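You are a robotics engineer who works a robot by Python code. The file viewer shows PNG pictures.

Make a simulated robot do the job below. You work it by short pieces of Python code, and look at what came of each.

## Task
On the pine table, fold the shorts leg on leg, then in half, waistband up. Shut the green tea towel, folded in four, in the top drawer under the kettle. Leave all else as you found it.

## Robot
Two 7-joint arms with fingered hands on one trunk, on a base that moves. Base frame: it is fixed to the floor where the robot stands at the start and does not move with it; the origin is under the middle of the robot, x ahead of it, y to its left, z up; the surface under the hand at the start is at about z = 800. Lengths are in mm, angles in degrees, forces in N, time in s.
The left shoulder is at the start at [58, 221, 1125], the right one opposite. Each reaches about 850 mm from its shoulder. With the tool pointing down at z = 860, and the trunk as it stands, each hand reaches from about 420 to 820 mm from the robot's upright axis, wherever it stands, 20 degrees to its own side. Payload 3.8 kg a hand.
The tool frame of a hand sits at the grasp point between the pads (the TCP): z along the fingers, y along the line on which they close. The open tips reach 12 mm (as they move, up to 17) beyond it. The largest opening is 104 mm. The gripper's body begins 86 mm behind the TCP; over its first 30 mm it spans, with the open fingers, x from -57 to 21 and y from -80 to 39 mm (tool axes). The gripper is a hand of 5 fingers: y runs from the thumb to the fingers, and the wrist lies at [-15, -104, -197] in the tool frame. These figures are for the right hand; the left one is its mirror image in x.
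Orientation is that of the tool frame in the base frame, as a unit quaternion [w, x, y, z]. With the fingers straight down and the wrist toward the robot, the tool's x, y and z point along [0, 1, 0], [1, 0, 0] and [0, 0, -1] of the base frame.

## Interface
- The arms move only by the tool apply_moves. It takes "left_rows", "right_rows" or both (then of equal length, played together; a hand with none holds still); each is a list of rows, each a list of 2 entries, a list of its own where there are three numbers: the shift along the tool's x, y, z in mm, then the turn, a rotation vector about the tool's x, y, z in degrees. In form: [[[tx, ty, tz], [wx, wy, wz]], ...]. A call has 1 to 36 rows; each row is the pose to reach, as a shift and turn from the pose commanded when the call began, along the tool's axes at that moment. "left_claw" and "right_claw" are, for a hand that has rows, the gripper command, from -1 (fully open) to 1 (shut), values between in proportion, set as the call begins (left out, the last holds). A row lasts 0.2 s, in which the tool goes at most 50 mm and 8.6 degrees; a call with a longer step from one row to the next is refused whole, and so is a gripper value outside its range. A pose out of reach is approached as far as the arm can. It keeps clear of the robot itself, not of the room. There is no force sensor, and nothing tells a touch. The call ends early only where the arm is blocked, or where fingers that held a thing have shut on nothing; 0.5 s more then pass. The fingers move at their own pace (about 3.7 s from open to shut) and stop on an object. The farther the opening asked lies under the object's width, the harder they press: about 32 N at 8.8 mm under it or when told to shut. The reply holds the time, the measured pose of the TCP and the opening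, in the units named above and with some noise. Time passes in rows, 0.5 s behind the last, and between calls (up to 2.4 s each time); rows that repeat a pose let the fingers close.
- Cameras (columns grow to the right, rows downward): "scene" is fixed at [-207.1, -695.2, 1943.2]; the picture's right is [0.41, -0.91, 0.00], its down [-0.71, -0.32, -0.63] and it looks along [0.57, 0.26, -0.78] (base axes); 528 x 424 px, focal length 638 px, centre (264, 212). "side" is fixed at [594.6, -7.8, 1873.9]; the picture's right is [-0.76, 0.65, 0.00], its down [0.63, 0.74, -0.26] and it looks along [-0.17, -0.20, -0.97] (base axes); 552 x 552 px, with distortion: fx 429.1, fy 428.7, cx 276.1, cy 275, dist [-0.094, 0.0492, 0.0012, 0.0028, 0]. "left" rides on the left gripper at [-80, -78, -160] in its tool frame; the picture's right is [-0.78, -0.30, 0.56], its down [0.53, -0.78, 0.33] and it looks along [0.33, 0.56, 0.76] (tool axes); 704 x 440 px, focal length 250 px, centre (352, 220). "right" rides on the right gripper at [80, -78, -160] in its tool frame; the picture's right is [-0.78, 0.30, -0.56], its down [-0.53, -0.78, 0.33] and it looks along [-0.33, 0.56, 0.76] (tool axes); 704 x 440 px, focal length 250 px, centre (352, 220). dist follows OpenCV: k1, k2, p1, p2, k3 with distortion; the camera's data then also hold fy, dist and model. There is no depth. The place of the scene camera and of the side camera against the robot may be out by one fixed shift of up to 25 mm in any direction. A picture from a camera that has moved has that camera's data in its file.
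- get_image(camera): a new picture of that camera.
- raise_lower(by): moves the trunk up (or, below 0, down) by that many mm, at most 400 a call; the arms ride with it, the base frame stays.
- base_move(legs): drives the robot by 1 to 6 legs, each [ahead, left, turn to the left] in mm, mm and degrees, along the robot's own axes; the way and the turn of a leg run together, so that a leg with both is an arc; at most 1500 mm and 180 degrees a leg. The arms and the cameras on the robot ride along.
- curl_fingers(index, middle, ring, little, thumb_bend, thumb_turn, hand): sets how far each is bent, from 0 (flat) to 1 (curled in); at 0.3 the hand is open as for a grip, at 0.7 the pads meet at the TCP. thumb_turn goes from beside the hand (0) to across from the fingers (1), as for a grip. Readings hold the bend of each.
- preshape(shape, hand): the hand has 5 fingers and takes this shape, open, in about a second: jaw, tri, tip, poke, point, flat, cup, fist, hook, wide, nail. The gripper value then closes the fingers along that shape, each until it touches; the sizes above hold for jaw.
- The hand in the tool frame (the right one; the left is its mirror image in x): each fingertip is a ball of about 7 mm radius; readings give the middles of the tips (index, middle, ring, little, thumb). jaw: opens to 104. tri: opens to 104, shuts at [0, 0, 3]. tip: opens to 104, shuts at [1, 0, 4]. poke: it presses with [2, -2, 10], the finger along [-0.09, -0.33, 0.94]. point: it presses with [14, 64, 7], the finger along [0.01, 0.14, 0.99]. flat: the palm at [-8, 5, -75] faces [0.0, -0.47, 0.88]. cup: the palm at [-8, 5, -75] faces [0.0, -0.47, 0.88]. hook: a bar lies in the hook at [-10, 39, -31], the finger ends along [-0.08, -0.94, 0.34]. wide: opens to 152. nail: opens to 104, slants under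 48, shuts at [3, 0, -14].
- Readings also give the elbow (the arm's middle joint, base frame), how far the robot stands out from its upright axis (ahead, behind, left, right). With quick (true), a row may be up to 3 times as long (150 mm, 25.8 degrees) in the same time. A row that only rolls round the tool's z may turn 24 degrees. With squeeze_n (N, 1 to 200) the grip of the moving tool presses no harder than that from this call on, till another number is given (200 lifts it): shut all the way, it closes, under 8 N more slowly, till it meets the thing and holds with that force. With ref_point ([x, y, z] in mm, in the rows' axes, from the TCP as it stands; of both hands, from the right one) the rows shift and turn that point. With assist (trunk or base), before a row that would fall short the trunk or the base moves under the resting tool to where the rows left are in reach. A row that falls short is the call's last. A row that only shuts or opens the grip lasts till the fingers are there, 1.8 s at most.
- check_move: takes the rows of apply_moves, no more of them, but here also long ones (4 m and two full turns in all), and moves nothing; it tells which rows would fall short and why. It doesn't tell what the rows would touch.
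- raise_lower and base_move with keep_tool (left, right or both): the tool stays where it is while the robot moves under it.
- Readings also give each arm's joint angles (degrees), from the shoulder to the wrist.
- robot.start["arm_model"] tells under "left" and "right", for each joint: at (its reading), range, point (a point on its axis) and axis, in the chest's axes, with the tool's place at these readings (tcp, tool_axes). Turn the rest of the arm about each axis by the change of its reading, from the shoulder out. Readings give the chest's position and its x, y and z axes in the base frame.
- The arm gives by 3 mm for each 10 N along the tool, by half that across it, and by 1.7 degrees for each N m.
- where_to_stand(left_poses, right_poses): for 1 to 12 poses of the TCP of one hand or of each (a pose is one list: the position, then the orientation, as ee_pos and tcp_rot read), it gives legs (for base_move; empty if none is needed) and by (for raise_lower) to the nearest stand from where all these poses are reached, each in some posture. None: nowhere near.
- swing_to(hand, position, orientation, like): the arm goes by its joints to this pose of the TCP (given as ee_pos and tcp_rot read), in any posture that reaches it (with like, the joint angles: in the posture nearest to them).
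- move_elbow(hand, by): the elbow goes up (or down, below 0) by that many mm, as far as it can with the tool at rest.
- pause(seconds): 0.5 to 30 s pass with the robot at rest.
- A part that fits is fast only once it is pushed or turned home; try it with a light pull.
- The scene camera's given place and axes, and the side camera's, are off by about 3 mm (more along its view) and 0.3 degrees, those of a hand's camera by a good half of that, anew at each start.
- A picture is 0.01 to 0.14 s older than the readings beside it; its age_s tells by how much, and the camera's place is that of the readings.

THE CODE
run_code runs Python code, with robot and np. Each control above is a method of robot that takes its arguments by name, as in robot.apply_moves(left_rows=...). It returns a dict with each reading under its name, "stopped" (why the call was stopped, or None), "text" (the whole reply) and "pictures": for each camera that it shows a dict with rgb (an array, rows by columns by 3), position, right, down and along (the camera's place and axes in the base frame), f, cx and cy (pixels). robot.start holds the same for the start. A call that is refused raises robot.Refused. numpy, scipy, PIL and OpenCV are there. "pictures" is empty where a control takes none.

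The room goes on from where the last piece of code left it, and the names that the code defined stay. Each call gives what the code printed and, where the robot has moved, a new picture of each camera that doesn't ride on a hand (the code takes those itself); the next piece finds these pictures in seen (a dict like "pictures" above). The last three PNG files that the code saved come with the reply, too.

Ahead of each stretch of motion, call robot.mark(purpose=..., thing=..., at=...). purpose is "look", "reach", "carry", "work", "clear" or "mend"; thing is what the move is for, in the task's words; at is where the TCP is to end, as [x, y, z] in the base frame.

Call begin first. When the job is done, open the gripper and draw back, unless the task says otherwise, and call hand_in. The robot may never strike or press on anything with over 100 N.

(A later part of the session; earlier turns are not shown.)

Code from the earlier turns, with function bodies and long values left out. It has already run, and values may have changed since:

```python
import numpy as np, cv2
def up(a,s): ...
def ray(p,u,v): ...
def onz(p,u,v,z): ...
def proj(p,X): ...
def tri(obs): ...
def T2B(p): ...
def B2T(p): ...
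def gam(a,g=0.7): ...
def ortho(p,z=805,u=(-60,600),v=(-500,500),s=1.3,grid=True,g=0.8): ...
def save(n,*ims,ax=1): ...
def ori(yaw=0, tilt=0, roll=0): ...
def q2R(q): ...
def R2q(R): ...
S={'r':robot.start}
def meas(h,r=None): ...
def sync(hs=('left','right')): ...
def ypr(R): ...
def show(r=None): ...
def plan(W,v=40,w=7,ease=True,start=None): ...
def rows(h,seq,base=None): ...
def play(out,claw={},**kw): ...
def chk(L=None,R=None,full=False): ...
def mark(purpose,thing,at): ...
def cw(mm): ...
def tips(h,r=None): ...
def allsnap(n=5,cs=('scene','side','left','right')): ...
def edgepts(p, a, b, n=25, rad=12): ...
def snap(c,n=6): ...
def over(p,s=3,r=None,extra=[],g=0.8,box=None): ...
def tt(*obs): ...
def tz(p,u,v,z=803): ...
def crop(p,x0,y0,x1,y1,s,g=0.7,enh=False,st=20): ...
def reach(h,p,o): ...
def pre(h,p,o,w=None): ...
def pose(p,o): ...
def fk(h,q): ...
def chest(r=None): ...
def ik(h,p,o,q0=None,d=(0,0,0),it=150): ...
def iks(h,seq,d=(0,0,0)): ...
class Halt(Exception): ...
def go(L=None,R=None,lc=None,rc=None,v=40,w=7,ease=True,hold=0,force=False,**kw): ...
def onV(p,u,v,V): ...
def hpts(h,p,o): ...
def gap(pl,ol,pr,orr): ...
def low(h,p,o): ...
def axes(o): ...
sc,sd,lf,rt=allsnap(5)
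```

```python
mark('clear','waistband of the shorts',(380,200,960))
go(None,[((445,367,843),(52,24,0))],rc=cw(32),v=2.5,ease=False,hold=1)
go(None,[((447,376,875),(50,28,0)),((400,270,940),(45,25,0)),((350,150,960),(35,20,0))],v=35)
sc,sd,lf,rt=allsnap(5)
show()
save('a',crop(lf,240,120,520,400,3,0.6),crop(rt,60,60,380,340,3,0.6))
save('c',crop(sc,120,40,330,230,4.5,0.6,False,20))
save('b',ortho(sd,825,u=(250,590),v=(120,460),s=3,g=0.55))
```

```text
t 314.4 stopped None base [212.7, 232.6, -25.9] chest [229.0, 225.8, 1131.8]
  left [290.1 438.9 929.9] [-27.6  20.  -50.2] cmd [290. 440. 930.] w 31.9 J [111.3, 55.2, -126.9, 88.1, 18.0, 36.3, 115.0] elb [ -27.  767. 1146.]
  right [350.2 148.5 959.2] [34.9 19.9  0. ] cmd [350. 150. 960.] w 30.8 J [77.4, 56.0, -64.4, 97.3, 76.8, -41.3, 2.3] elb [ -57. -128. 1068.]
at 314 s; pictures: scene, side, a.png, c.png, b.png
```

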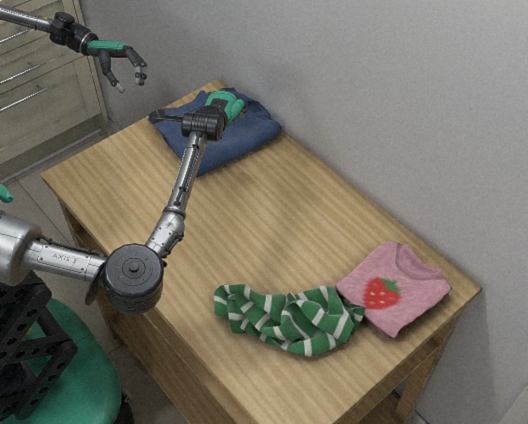

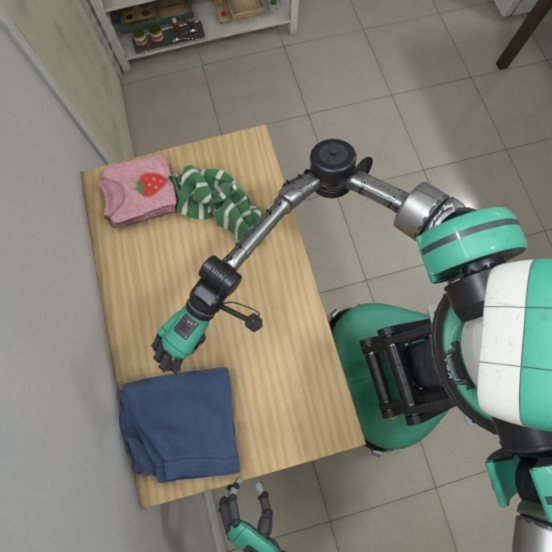

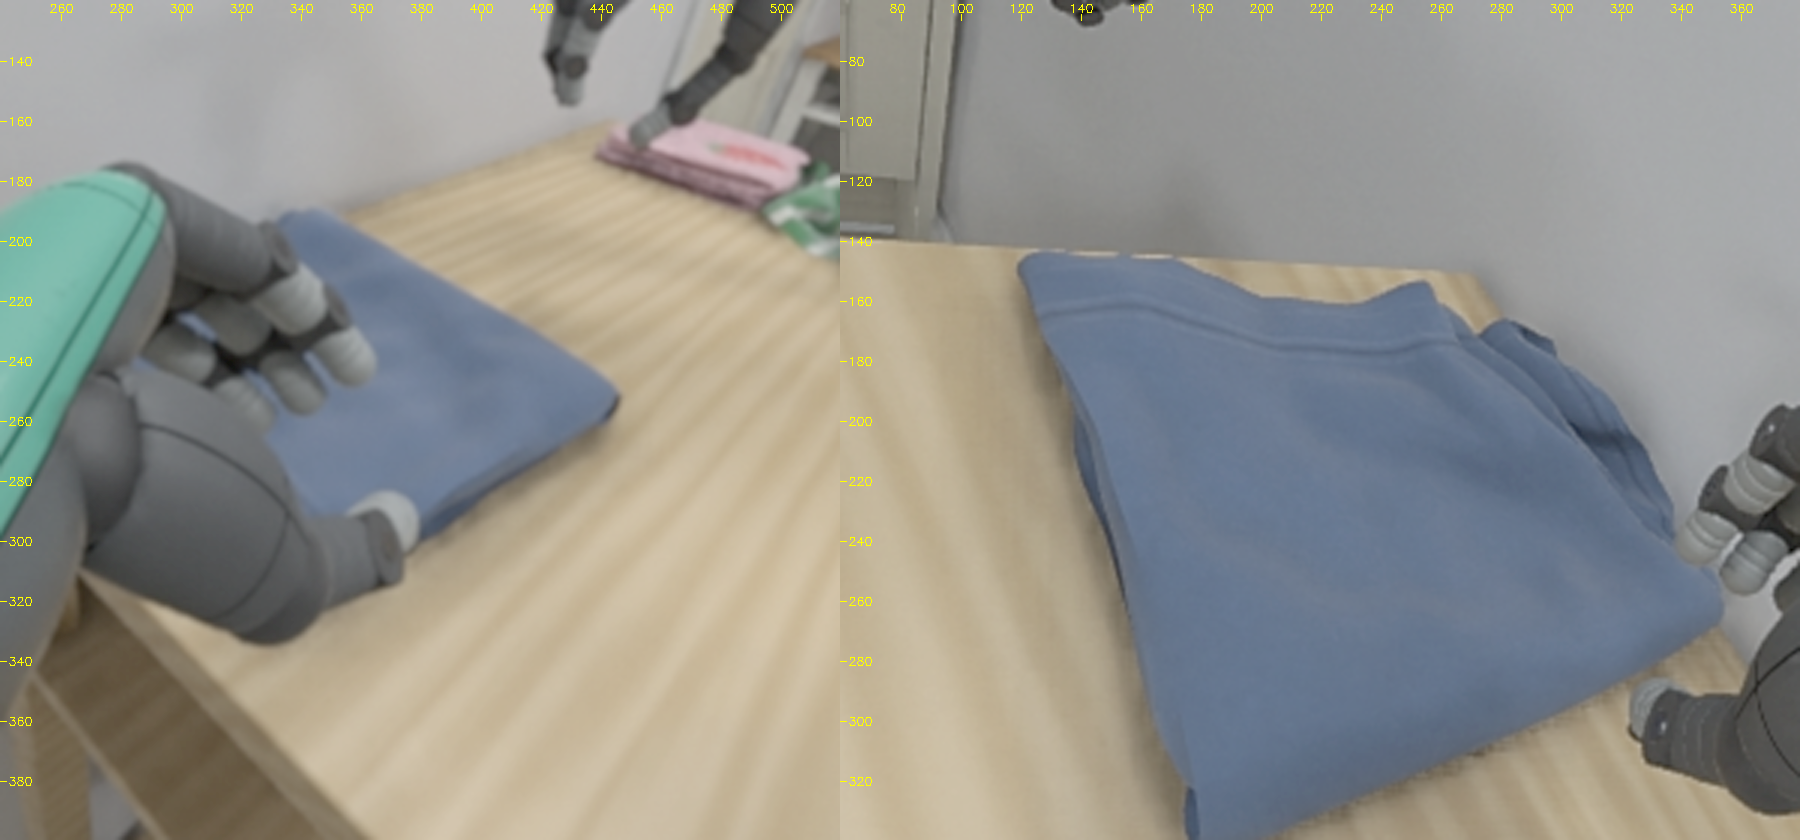

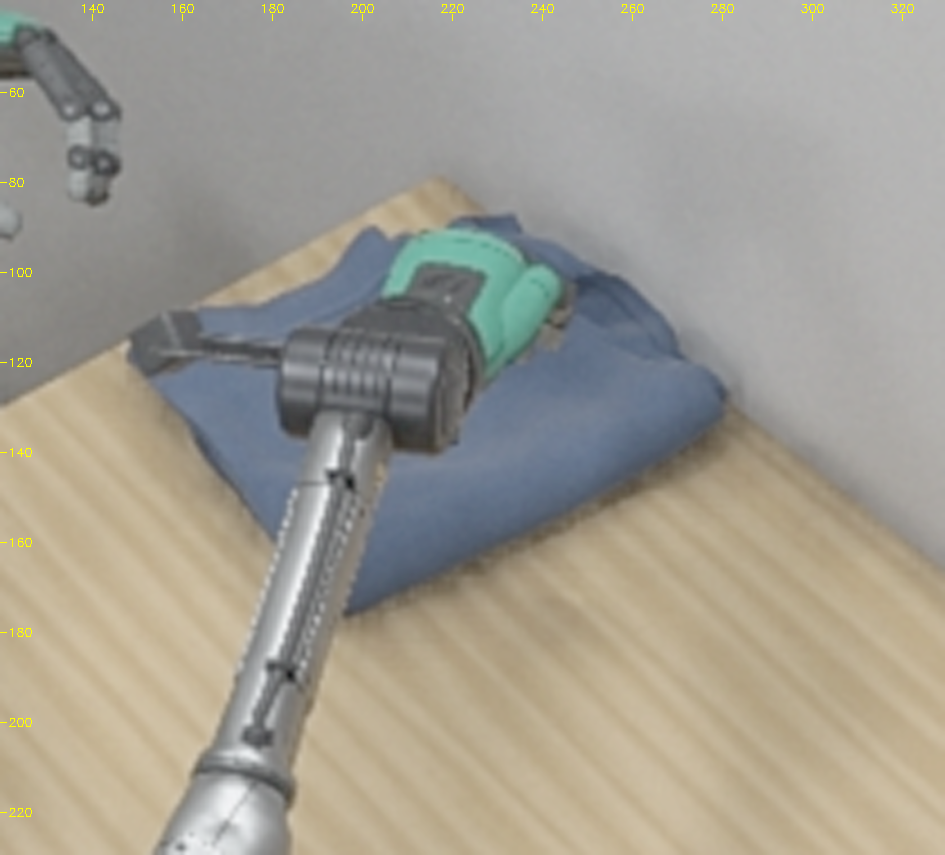

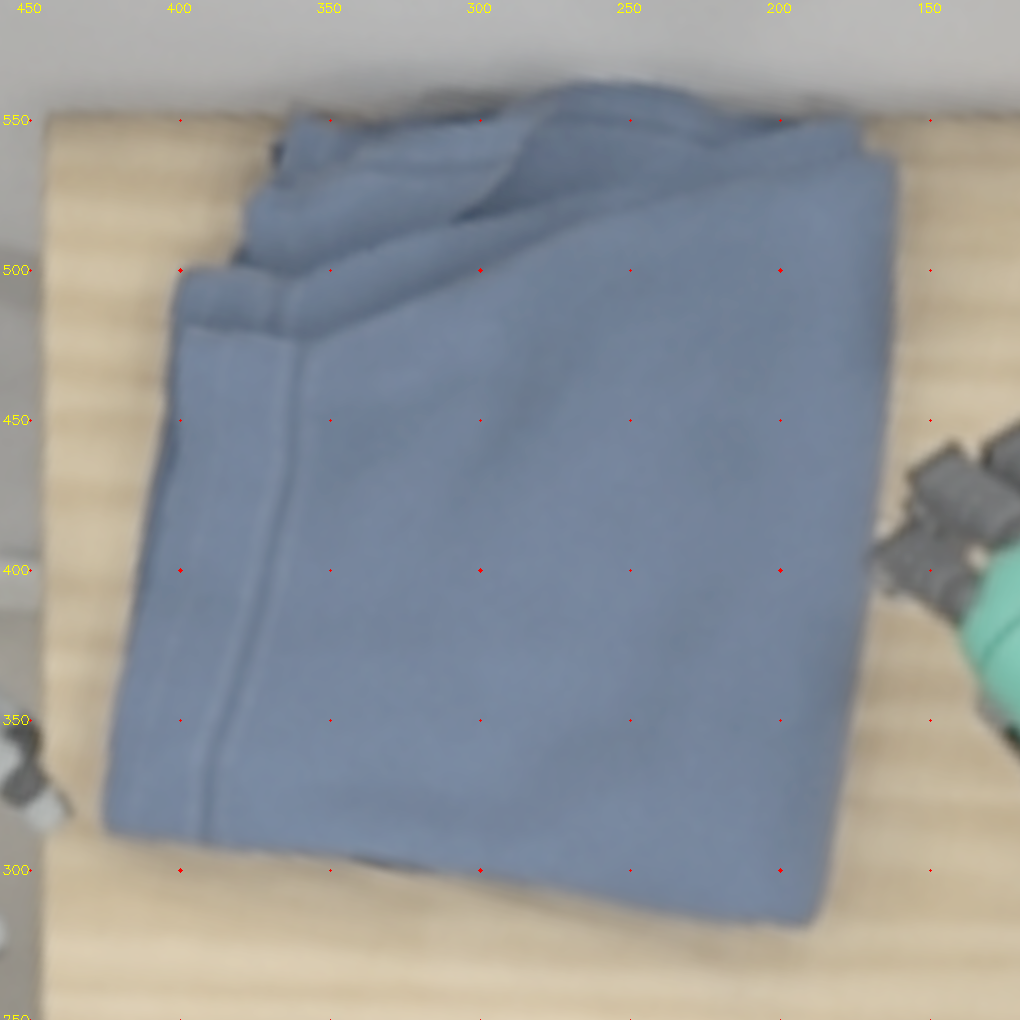

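```python
sdN=snap('side',16); scN=snap('scene',16)
save('a',ortho(sdN,815,u=(50,370),v=(-420,-50),s=3,g=0.7))
save('b',crop(scN,200,265,380,370,7,0.7,False,20))
save('c',crop(lf,470,160,610,260,8,0.7,False,20))
```

```text
at 314 s; pictures: a.png, b.png, c.png
```

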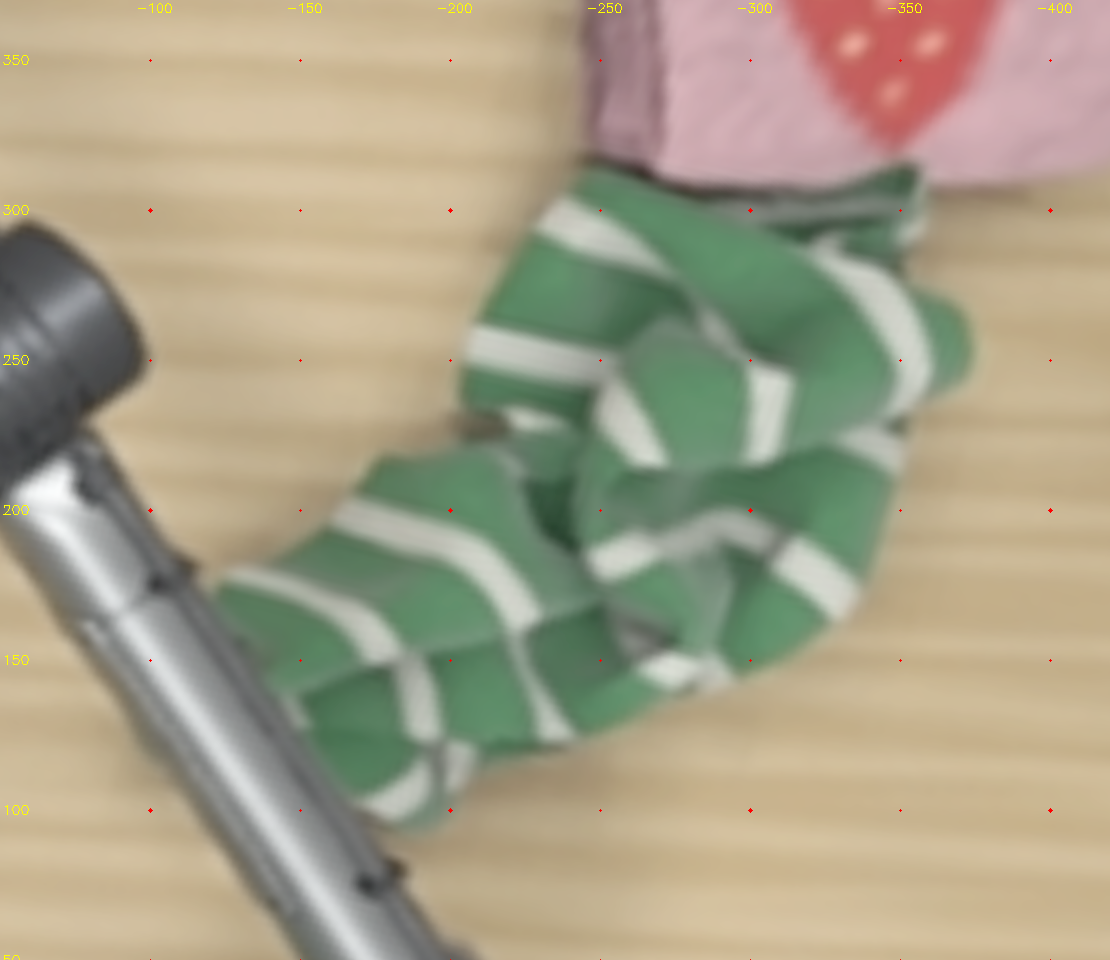

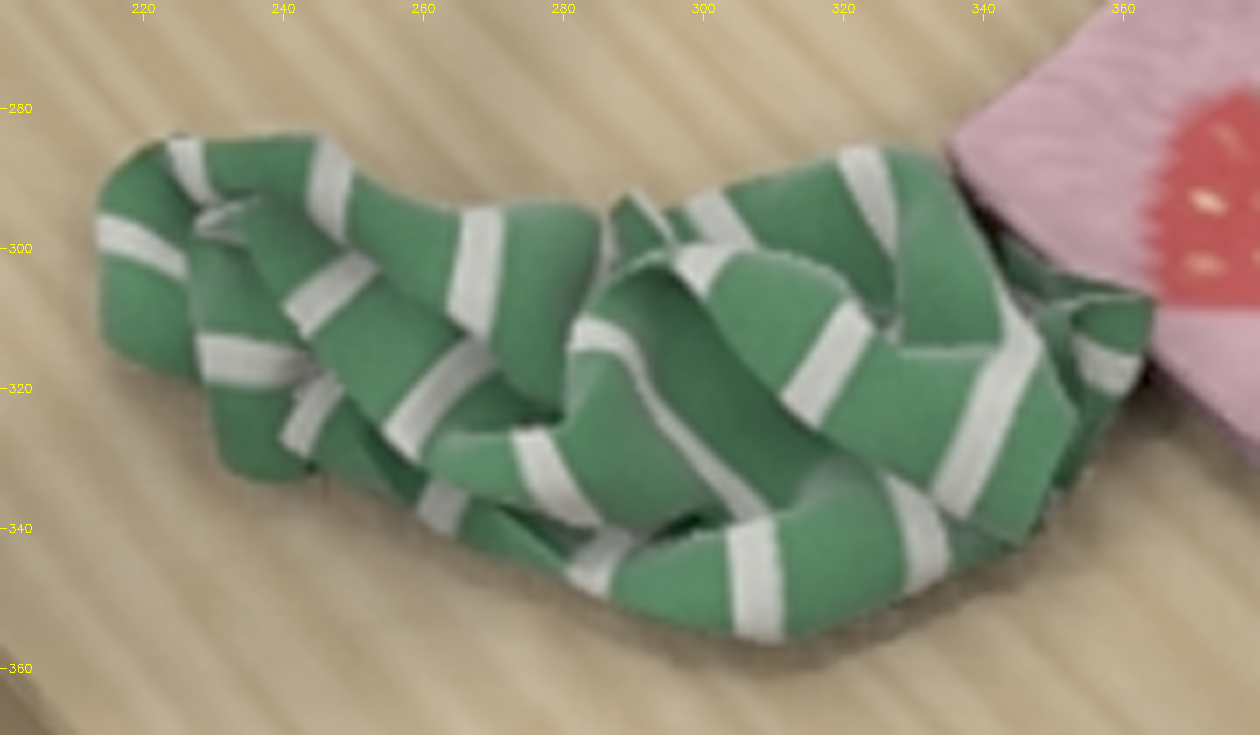

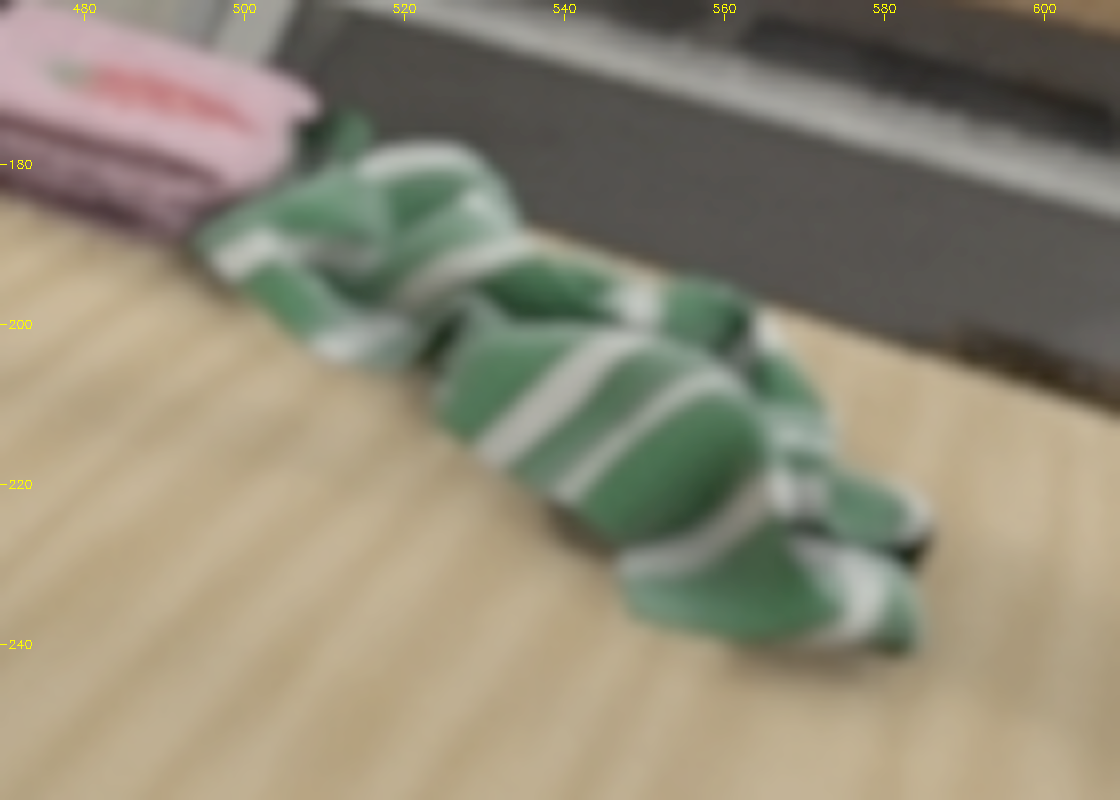

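```python
mark('reach','green tea towel',(150,-80,900))
r=robot.base_move(legs=[[-110,-430,0]]); S['r']=r; sync(); show()
go([((135,-50,915),(-50,20,0))],None,lc=cw(45),v=35)
sc,sd,lf,rt=allsnap(6)
show()
save('a',crop(lf,330,40,704,400,3,0.8))
save('b',crop(rt,100,180,460,440,3,0.8))
save('c',ortho(sd,810,u=(30,370),v=(-420,0),s=2.5,g=0.7))
```

```text
t 317.9 stopped None base [-73.5, -107.7, -25.7] chest [-60.5, -115.6, 1131.7]
  left [169.1   9.4 930.5] [-27.5  20.  -50.1] cmd [169.1   9.4 930.5] w 31.9 J [111.3, 55.2, -126.9, 88.1, 18.0, 36.3, 115.0] elb [-149.  337. 1146.]
  right [ 230.  -280.2  959.7] [35. 20.  0.] cmd [ 230.  -280.2  959.7] w 30.8 J [77.5, 56.0, -64.4, 97.3, 76.8, -41.4, 2.3] elb [-175. -558. 1068.]
t 319.9 stopped None base [-73.4, -107.5, -25.7] chest [-59.9, -114.9, 1131.7]
  left [135.2 -48.9 915.2] [-49.9  20.1  -0. ] cmd [135. -50. 915.] w 45.6 J [136.8, 42.9, -145.0, 114.9, -0.7, -4.4, 109.6] elb [-142.  297. 1243.]
  right [ 230.3 -279.2  959.6] [35. 20.  0.] cmd [ 230.  -280.2  959.7] w 30.8 J [77.5, 56.0, -64.4, 97.3, 76.8, -41.4, 2.3] elb [-175. -558. 1068.]
at 320 s; pictures: scene, side, a.png, b.png, c.png
```

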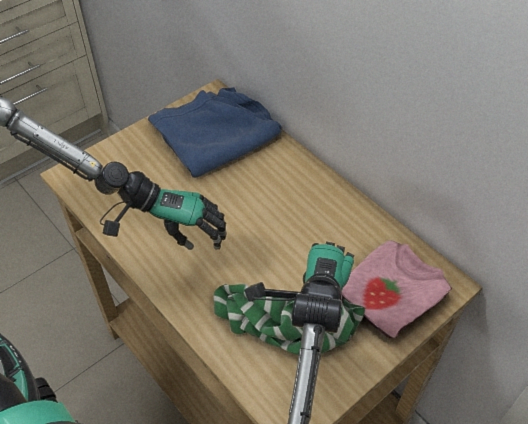

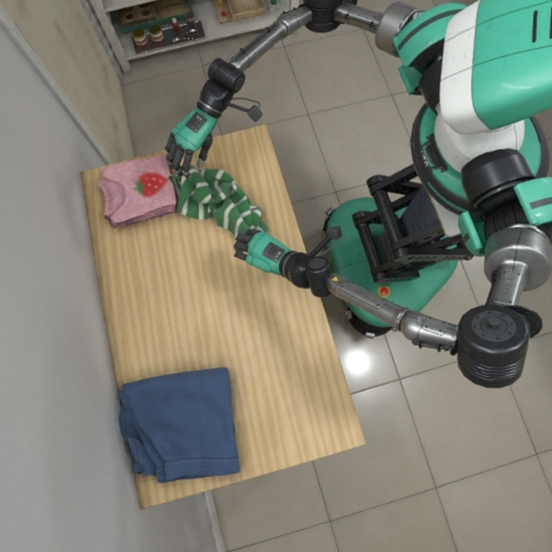

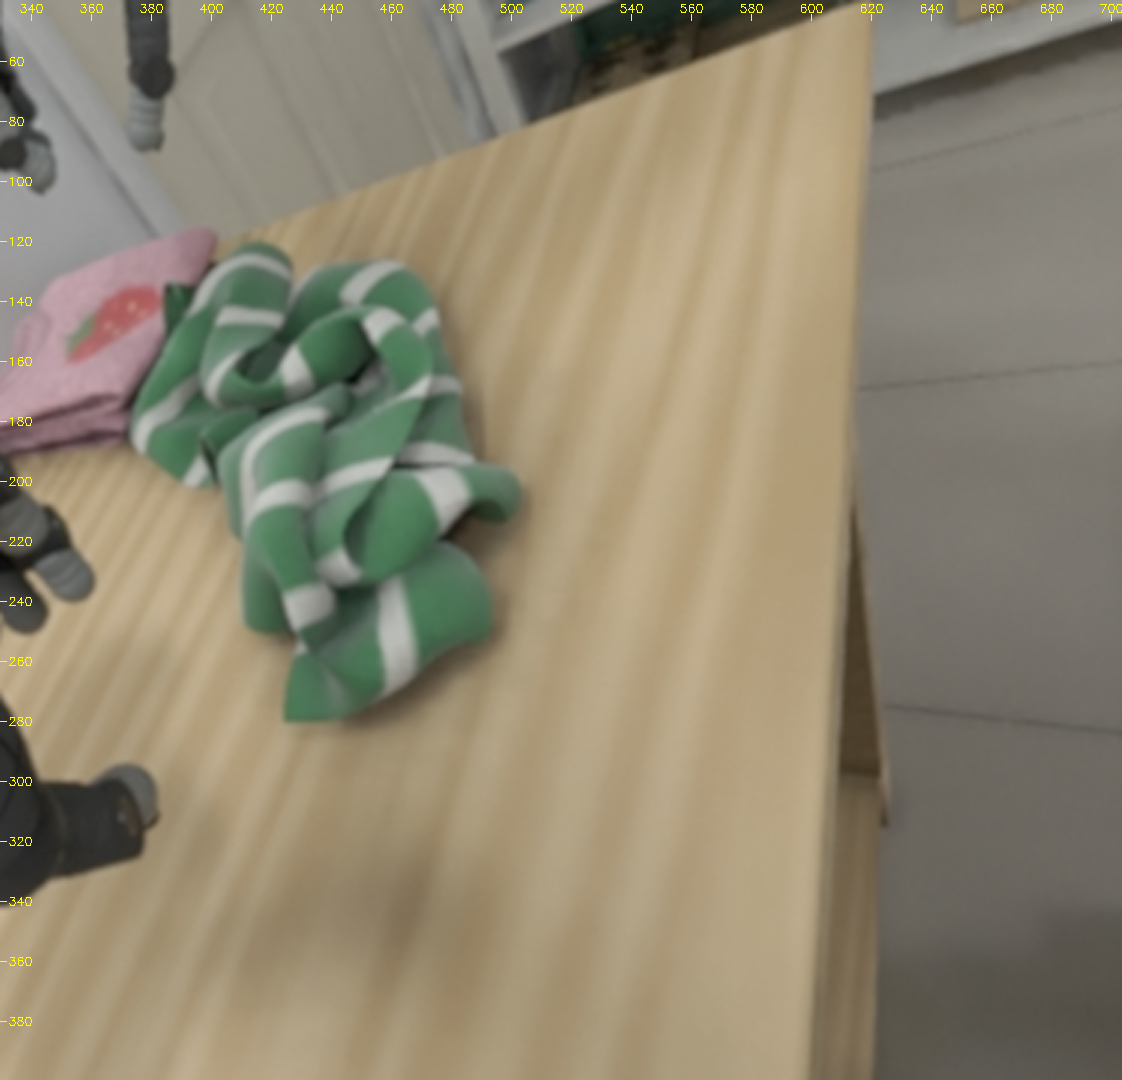

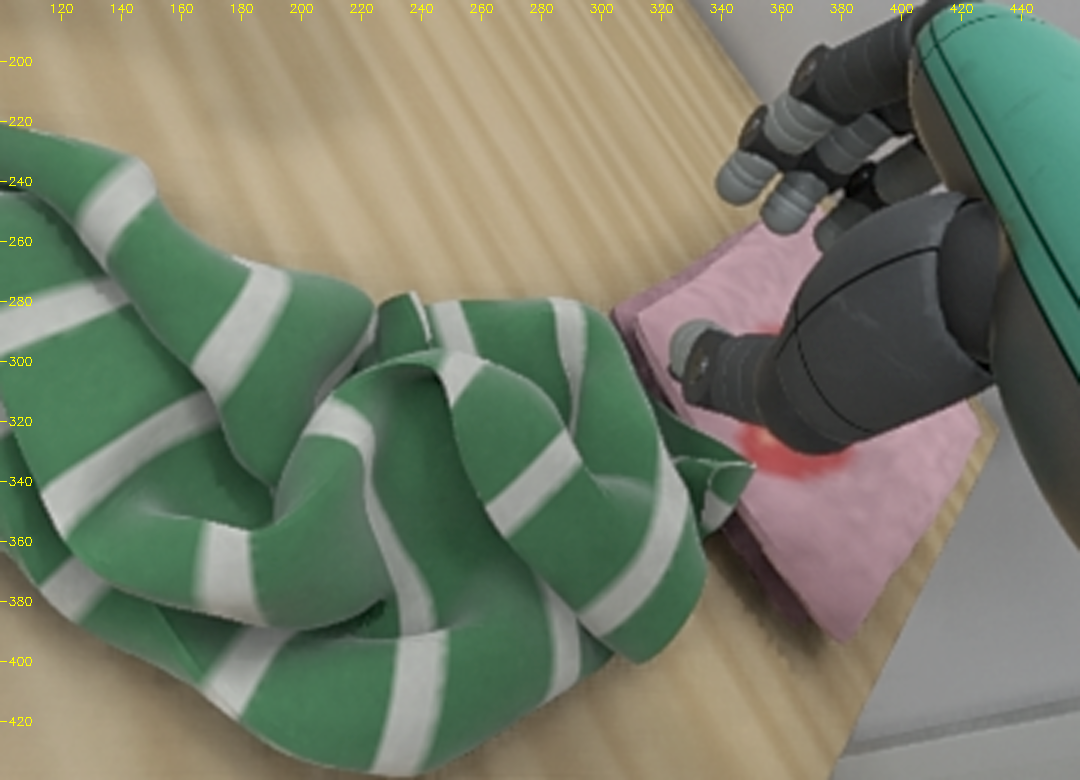

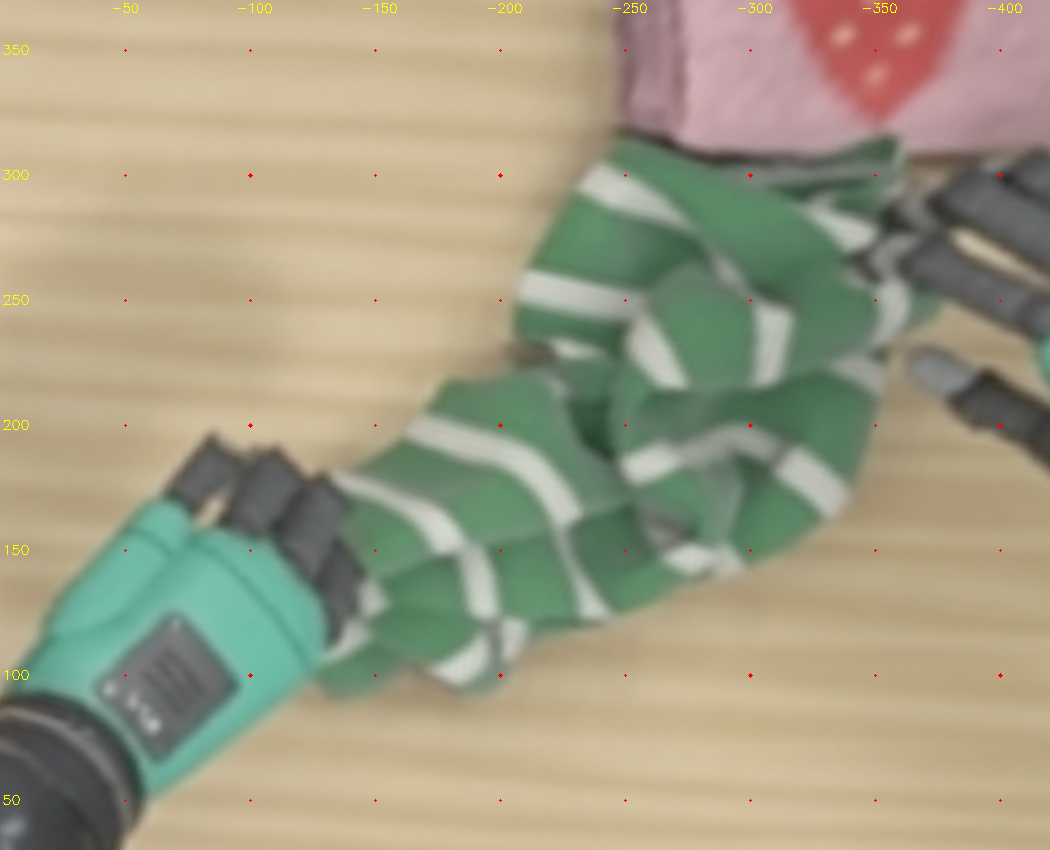

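```python
save('a',crop(lf,395,190,515,300,8,0.7,False,10))
save('b',crop(rt,0,170,170,380,5,0.7,False,10))
print([tz(lf,424.5,279.5,z).round(0) for z in (801,810,820)])
```

```text
[array([154., -91., 801.]), array([148., -88., 810.]), array([141., -84., 820.])]
at 320 s; pictures: a.png, b.png
```

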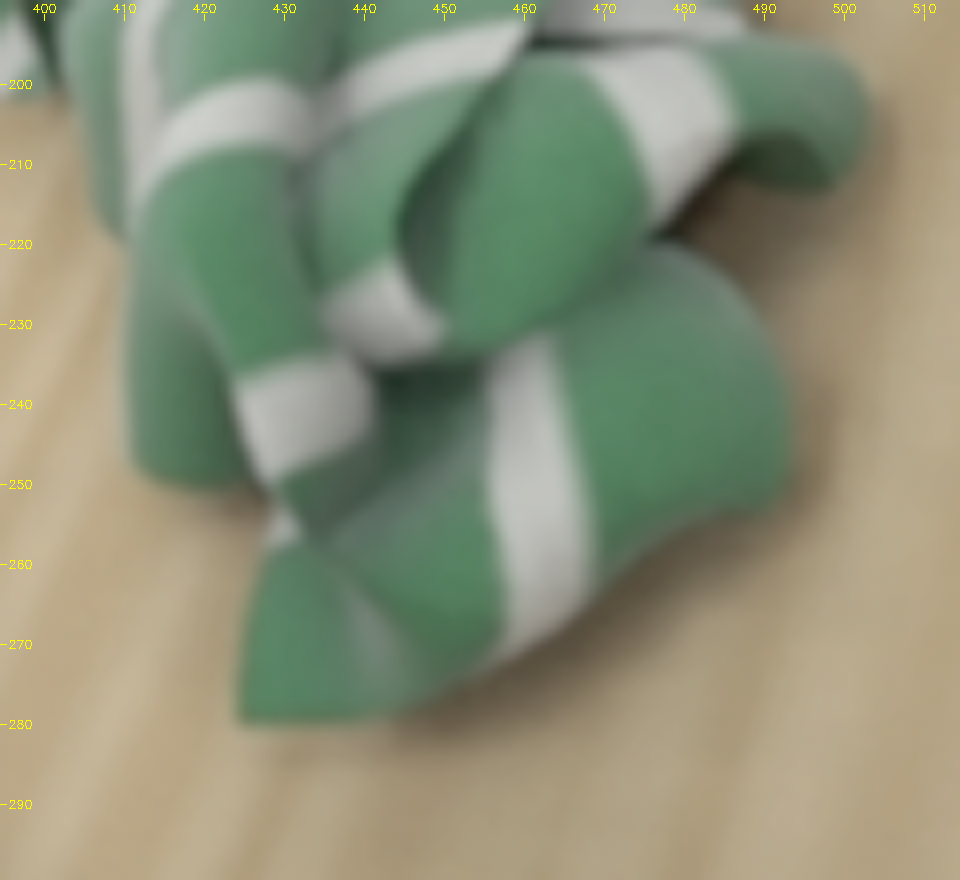

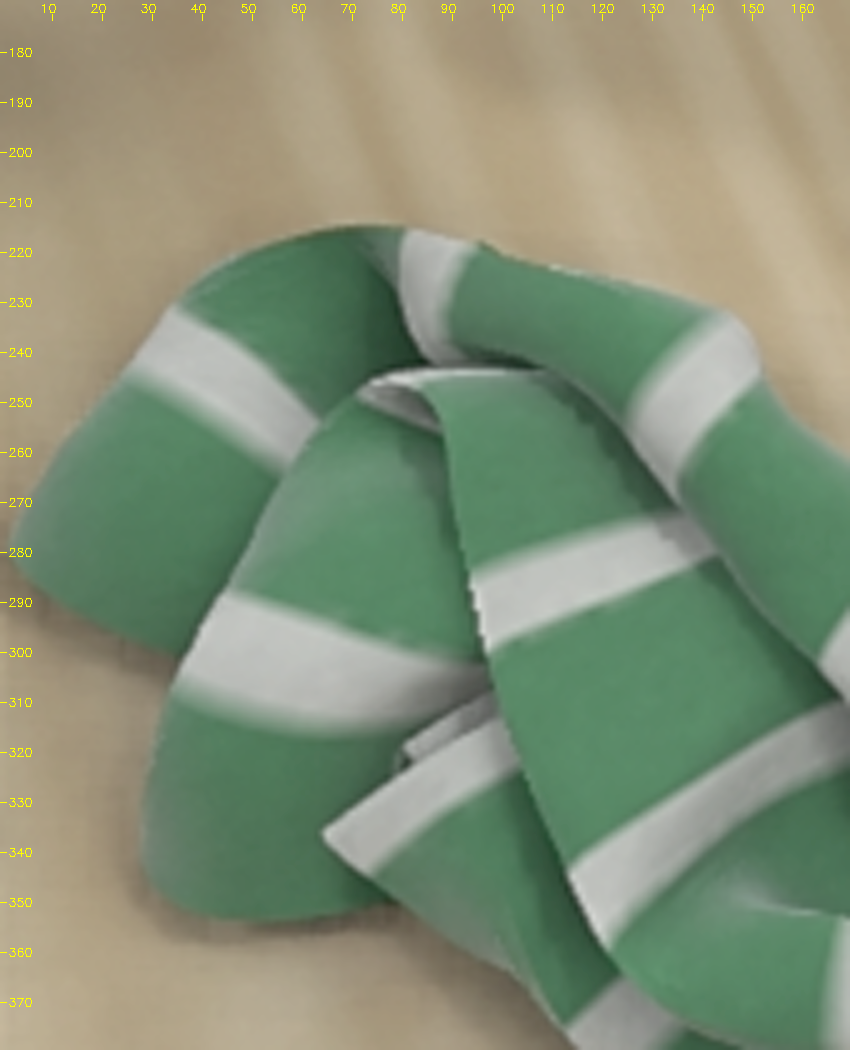

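```python
print('stripe end a',tt((lf,458,272),(rt,34,230)))
print('stripe end b',tt((lf,469,264),(rt,25,244)))
print('bend',tt((lf,493,245),(rt,2,279)))
print('white corner',tt((lf,492,195),(rt,64,336)))
for uv in [(424.5,279.5),(440,279),(448,277),(458,272),(428,258),(435,260)]:
    print(uv,[tz(lf,*uv,z).round(0) for z in (801,810,820,830)])
print(B2T(np.array(lf['position'])))
```

```text
stripe end a (array([ 114.8, -103.7,  806.6]), [1.3, 1.3])
stripe end b (array([ 107.4, -114.8,  805.1]), [1.0, 1.0])
bend (array([  91. , -139.9,  803. ]), [0.5, 0.5])
white corner (array([ 104.2, -200.8,  809.4]), [1.4, 1.4])
(424.5, 279.5) [array([154., -91., 801.]), array([148., -88., 810.]), array([141., -84., 820.]), array([134., -80., 830.])]
(440, 279) [array([136., -95., 801.]), array([131., -91., 810.]), array([125., -87., 820.]), array([118., -83., 830.])]
(448, 277) [array([128., -99., 801.]), array([123., -95., 810.]), array([117., -91., 820.]), array([111., -87., 830.])]
(458, 272) [array([ 119., -106.,  801.]), array([ 114., -102.,  810.]), array([109., -98., 820.]), array([104., -93., 830.])]
(428, 258) [array([ 159., -118.,  801.]), array([ 153., -114.,  810.]), array([ 146., -109.,  820.]), array([ 139., -104.,  830.])]
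(435, 260) [array([ 150., -116.,  801.]), array([ 144., -112.,  810.]), array([ 137., -107.,  820.]), array([ 130., -102.,  830.])]
[  -8.50171214   -1.3787279  1038.5       ]
at 320 s; pictures: none, as the robot has not moved
```

```python
print('band',tt((lf,432,241),(rt,84,228)),tt((lf,441,240),(rt,86,240)),tt((lf,426,242),(rt,84,217)))
print('band2',tt((lf,443,229),(rt,80,248)))
print('fold top stripe',tt((lf,460,245),(rt,45,248)),tt((lf,459,233),(rt,60,259)))
print([tz(lf,432,241,z).round(0) for z in (810,820,830,840)])
print([tz(lf,418,250,z).round(0) for z in (802,810)])
print(ik('left',(126,-100,825),(-70,32,0)),ik('left',(126,-100,825),(-60,32,0)))
```

```text
band (array([ 137.9, -124.2,  830.9]), [2.3, 2.3]) (array([ 136.2, -131.5,  821.6]), [0.6, 0.6]) (array([ 139.3, -118.3,  838.2]), [2.3, 2.3])
band2 (array([ 131.2, -141.2,  829.1]), [2.5, 2.5])
fold top stripe (array([ 115. , -129.1,  817.8]), [1.5, 1.5]) (array([ 119.2, -142.6,  819.6]), [1.3, 1.3])
[array([ 156., -136.,  810.]), array([ 148., -130.,  820.]), array([ 141., -125.,  830.]), array([ 134., -119.,  840.])]
[array([ 176., -127.,  802.]), array([ 170., -123.,  810.])]
(array([ 78.,  49., -93.,  97., -32.,  17.,  98.]), 0.0, 0.0, array([-139.,  314., 1044.])) (array([  84.,   51., -103.,  105.,   -8.,    1.,   81.]), 0.0, 0.0, array([-138.,  320., 1063.]))
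at 320 s; pictures: none, as the robot has not moved
```

```python
rtN=snap('right',12)
save('a',crop(rtN,0,200,200,440,5,0.7,True,20))
save('b',crop(rtN,180,250,380,440,5.5,0.7,True,20))
save('c',crop(lf,360,110,520,240,7,0.7,True,10))
```

```text
at 320 s; pictures: a.png, b.png, c.png
```

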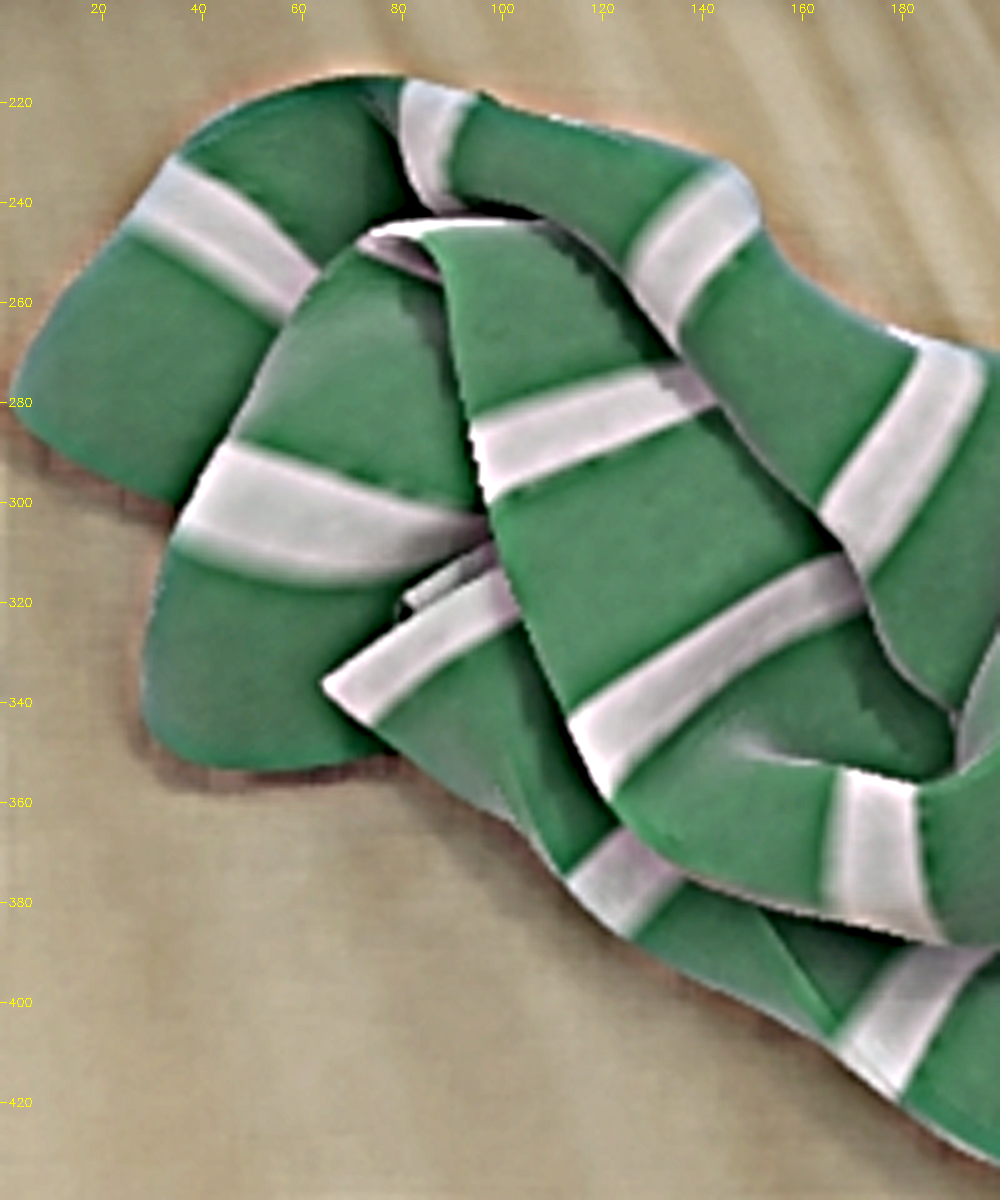

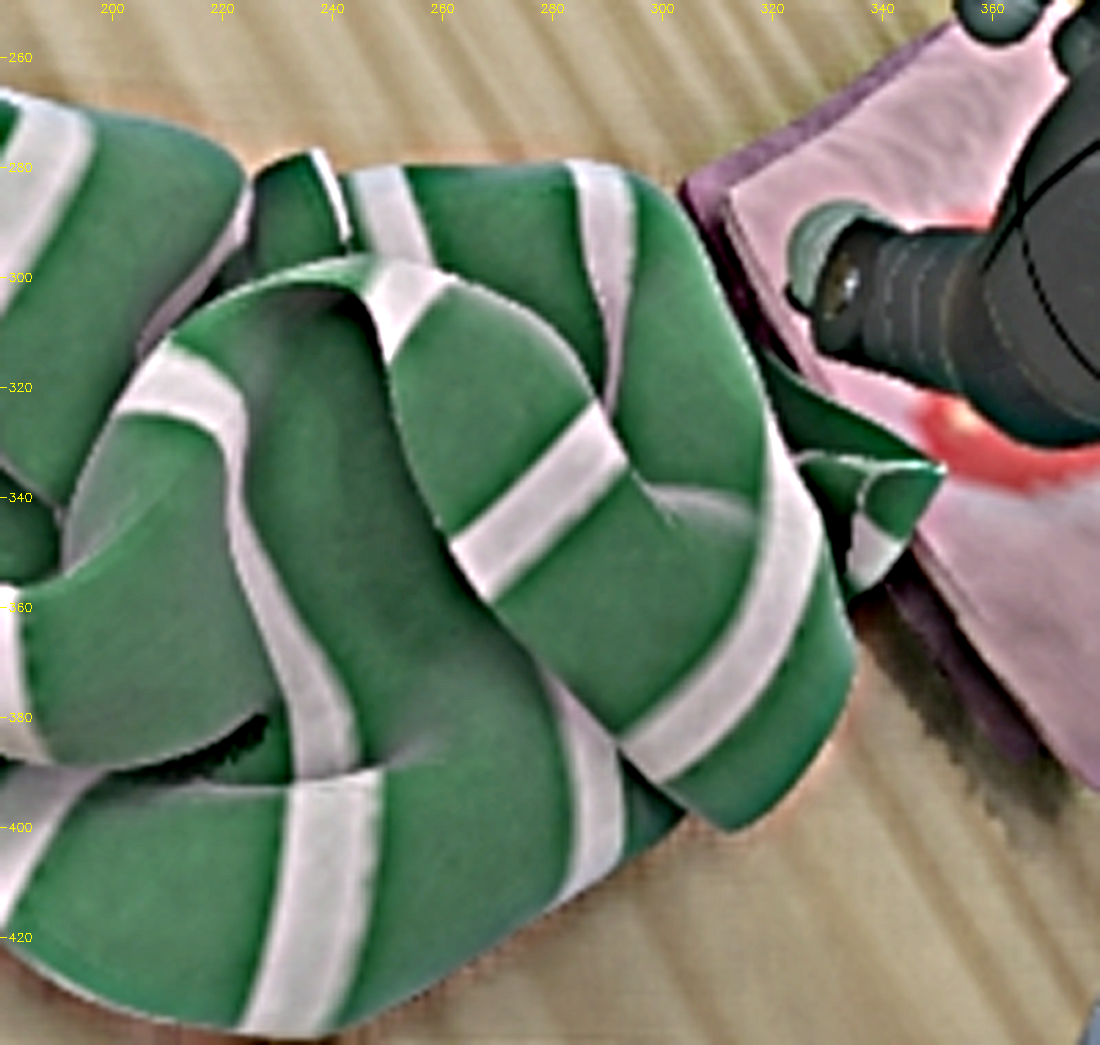

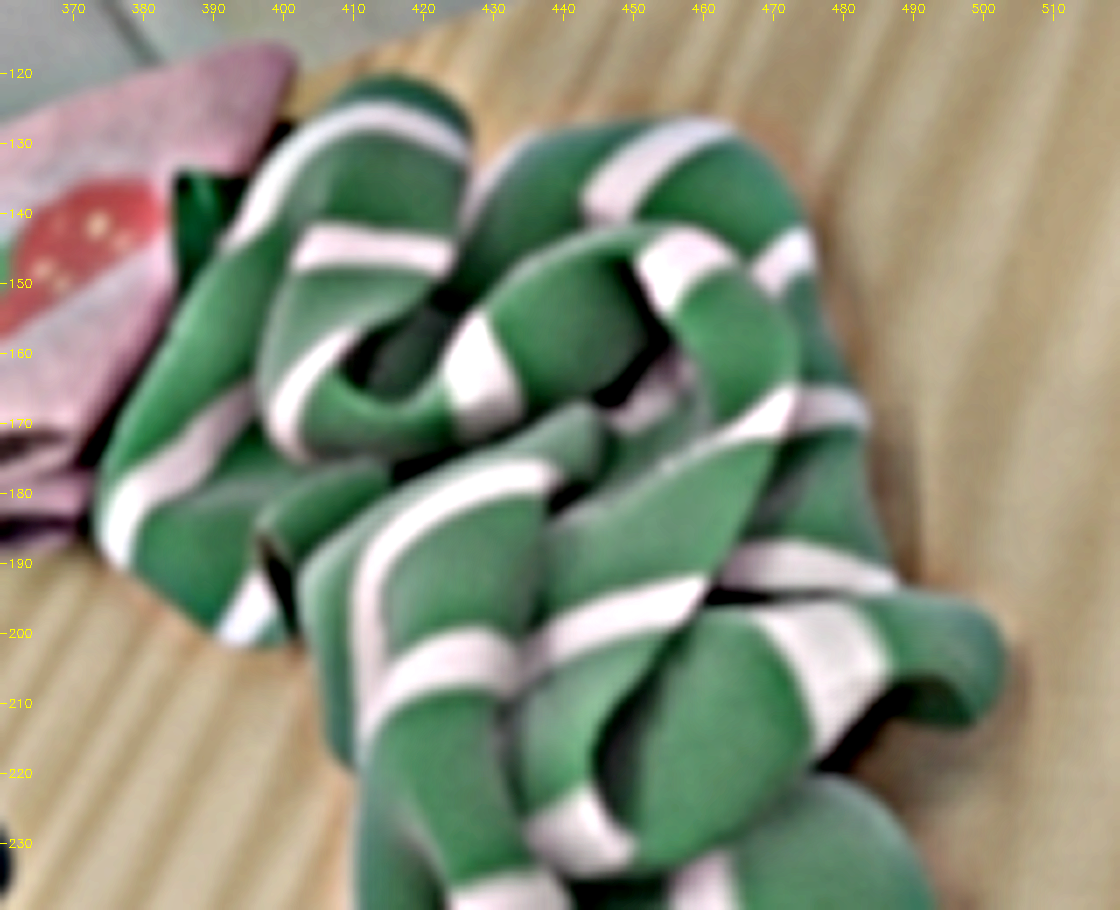

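```python
mark('reach','corner of the green tea towel',(128,-106,818))
go([((120,-80,850),(-62,36,0)),((120,-91,826),(-62,38,0))],None,lc=cw(28),v=25)
lf=snap('left'); rt=snap('right')
show()
save('a',over(lf,6,box=(310,190,470,340),extra=[(154,-91,801),(120,-93,814),(138,-122,835)]))
save('b',crop(rt,0,150,170,330,5,0.7,False,10))
print(np.array([B2T(t) for t in tips('left')]).round(1))
```

```text
t 321.5 stopped None base [-73.4, -107.5, -25.7] chest [-60.1, -115.0, 1131.7]
  left [120.2 -90.7 826. ] [-61.8  38.   -0.2] cmd [120. -91. 826.] w 27.8 J [65.8, 53.9, -84.1, 103.6, -20.9, 8.5, 84.0] elb [-170.  330. 1019.]
  right [ 230.3 -279.3  959.8] [35. 20.  0.] cmd [ 230.  -280.2  959.7] w 30.8 J [77.5, 56.0, -64.4, 97.3, 76.8, -41.4, 2.3] elb [-175. -558. 1068.]
[[ 124.3 -110.6  835.1]
 [ 138.9 -102.2  835.8]
 [ 152.3  -92.8  839.6]
 [ 162.3  -79.8  849.5]
 [ 113.1  -76.6  809.4]]
at 322 s; pictures: scene, side, a.png, b.png
```

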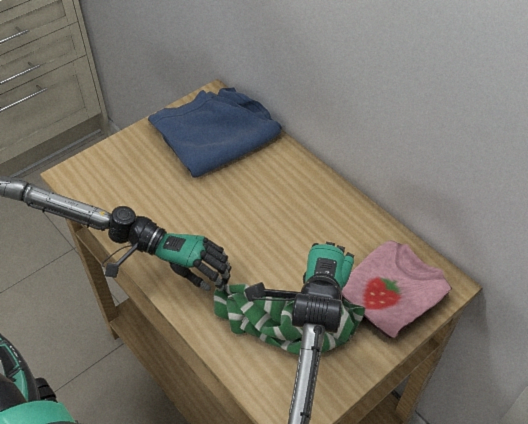

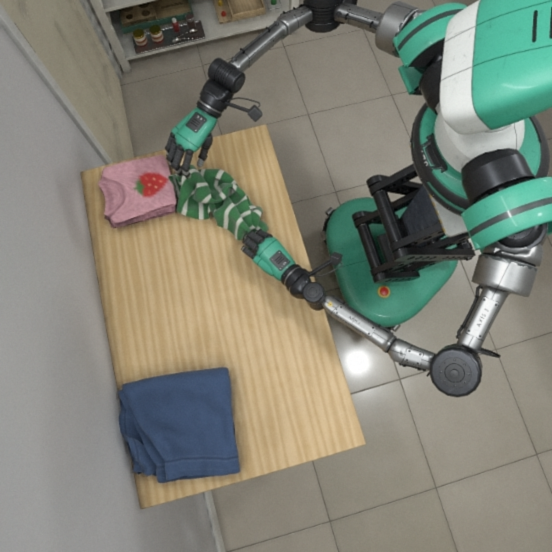

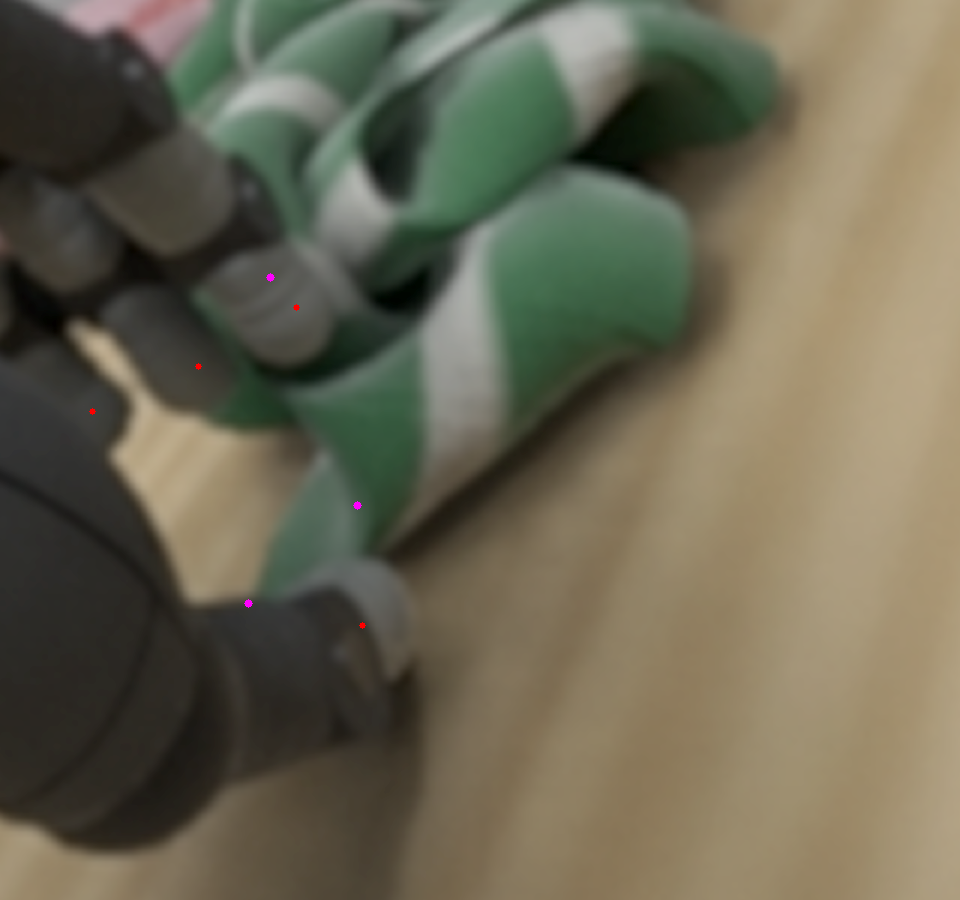

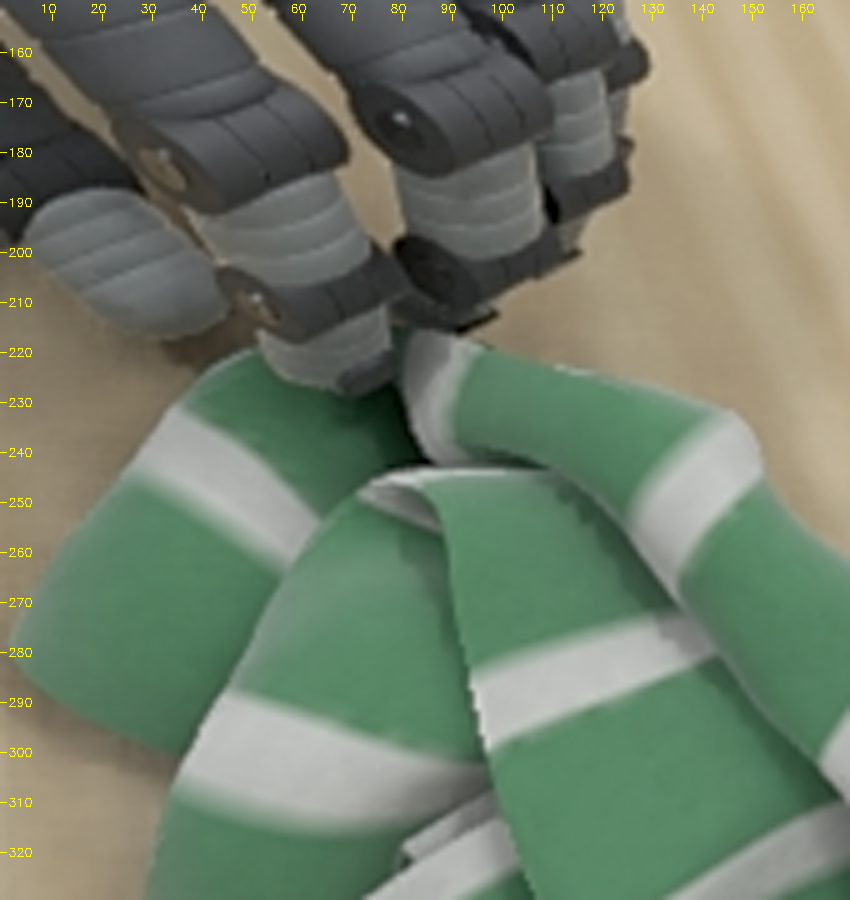

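```python
go([((132,-105,817),(-62,38,0))],None,lc=1,v=3.5,ease=False,hold=1)
lfa=snap('left')
mark('work','shake out the green tea towel',(120,-60,1300))
go([((128,-80,870),(-62,32,0))],None,v=20)
sc,sd,lf,rt=allsnap(5)
show()
save('a',crop(lfa,300,180,480,360,3,0.7),crop(lf,300,180,480,360,3,0.7))
save('b',crop(rt,0,60,260,400,3,0.7,False,20))
print(S['r']['left_fingertips'])
```

```text
t 324.9 stopped None base [-73.4, -107.5, -25.7] chest [-60.1, -115.1, 1131.7]
  left [127.8 -79.4 869.7] [-61.7  31.9   0.1] cmd [128. -80. 870.] w 0.0 J [95.0, 55.1, -108.6, 107.8, -19.4, 5.5, 97.6] elb [-147.  334. 1101.]
  right [ 230.2 -279.5  959.5] [35. 20.  0.] cmd [ 230.  -280.2  959.7] w 30.8 J [77.5, 56.0, -64.4, 97.3, 76.8, -41.4, 2.3] elb [-175. -558. 1068.]
[[-6.5, 4.2, 4.6], [11.4, 3.6, 4.0], [26.9, 4.8, 0.7], [42.7, 5.4, -11.5], [2.1, -1.7, 2.5]]
at 326 s; pictures: scene, side, a.png, b.png
```

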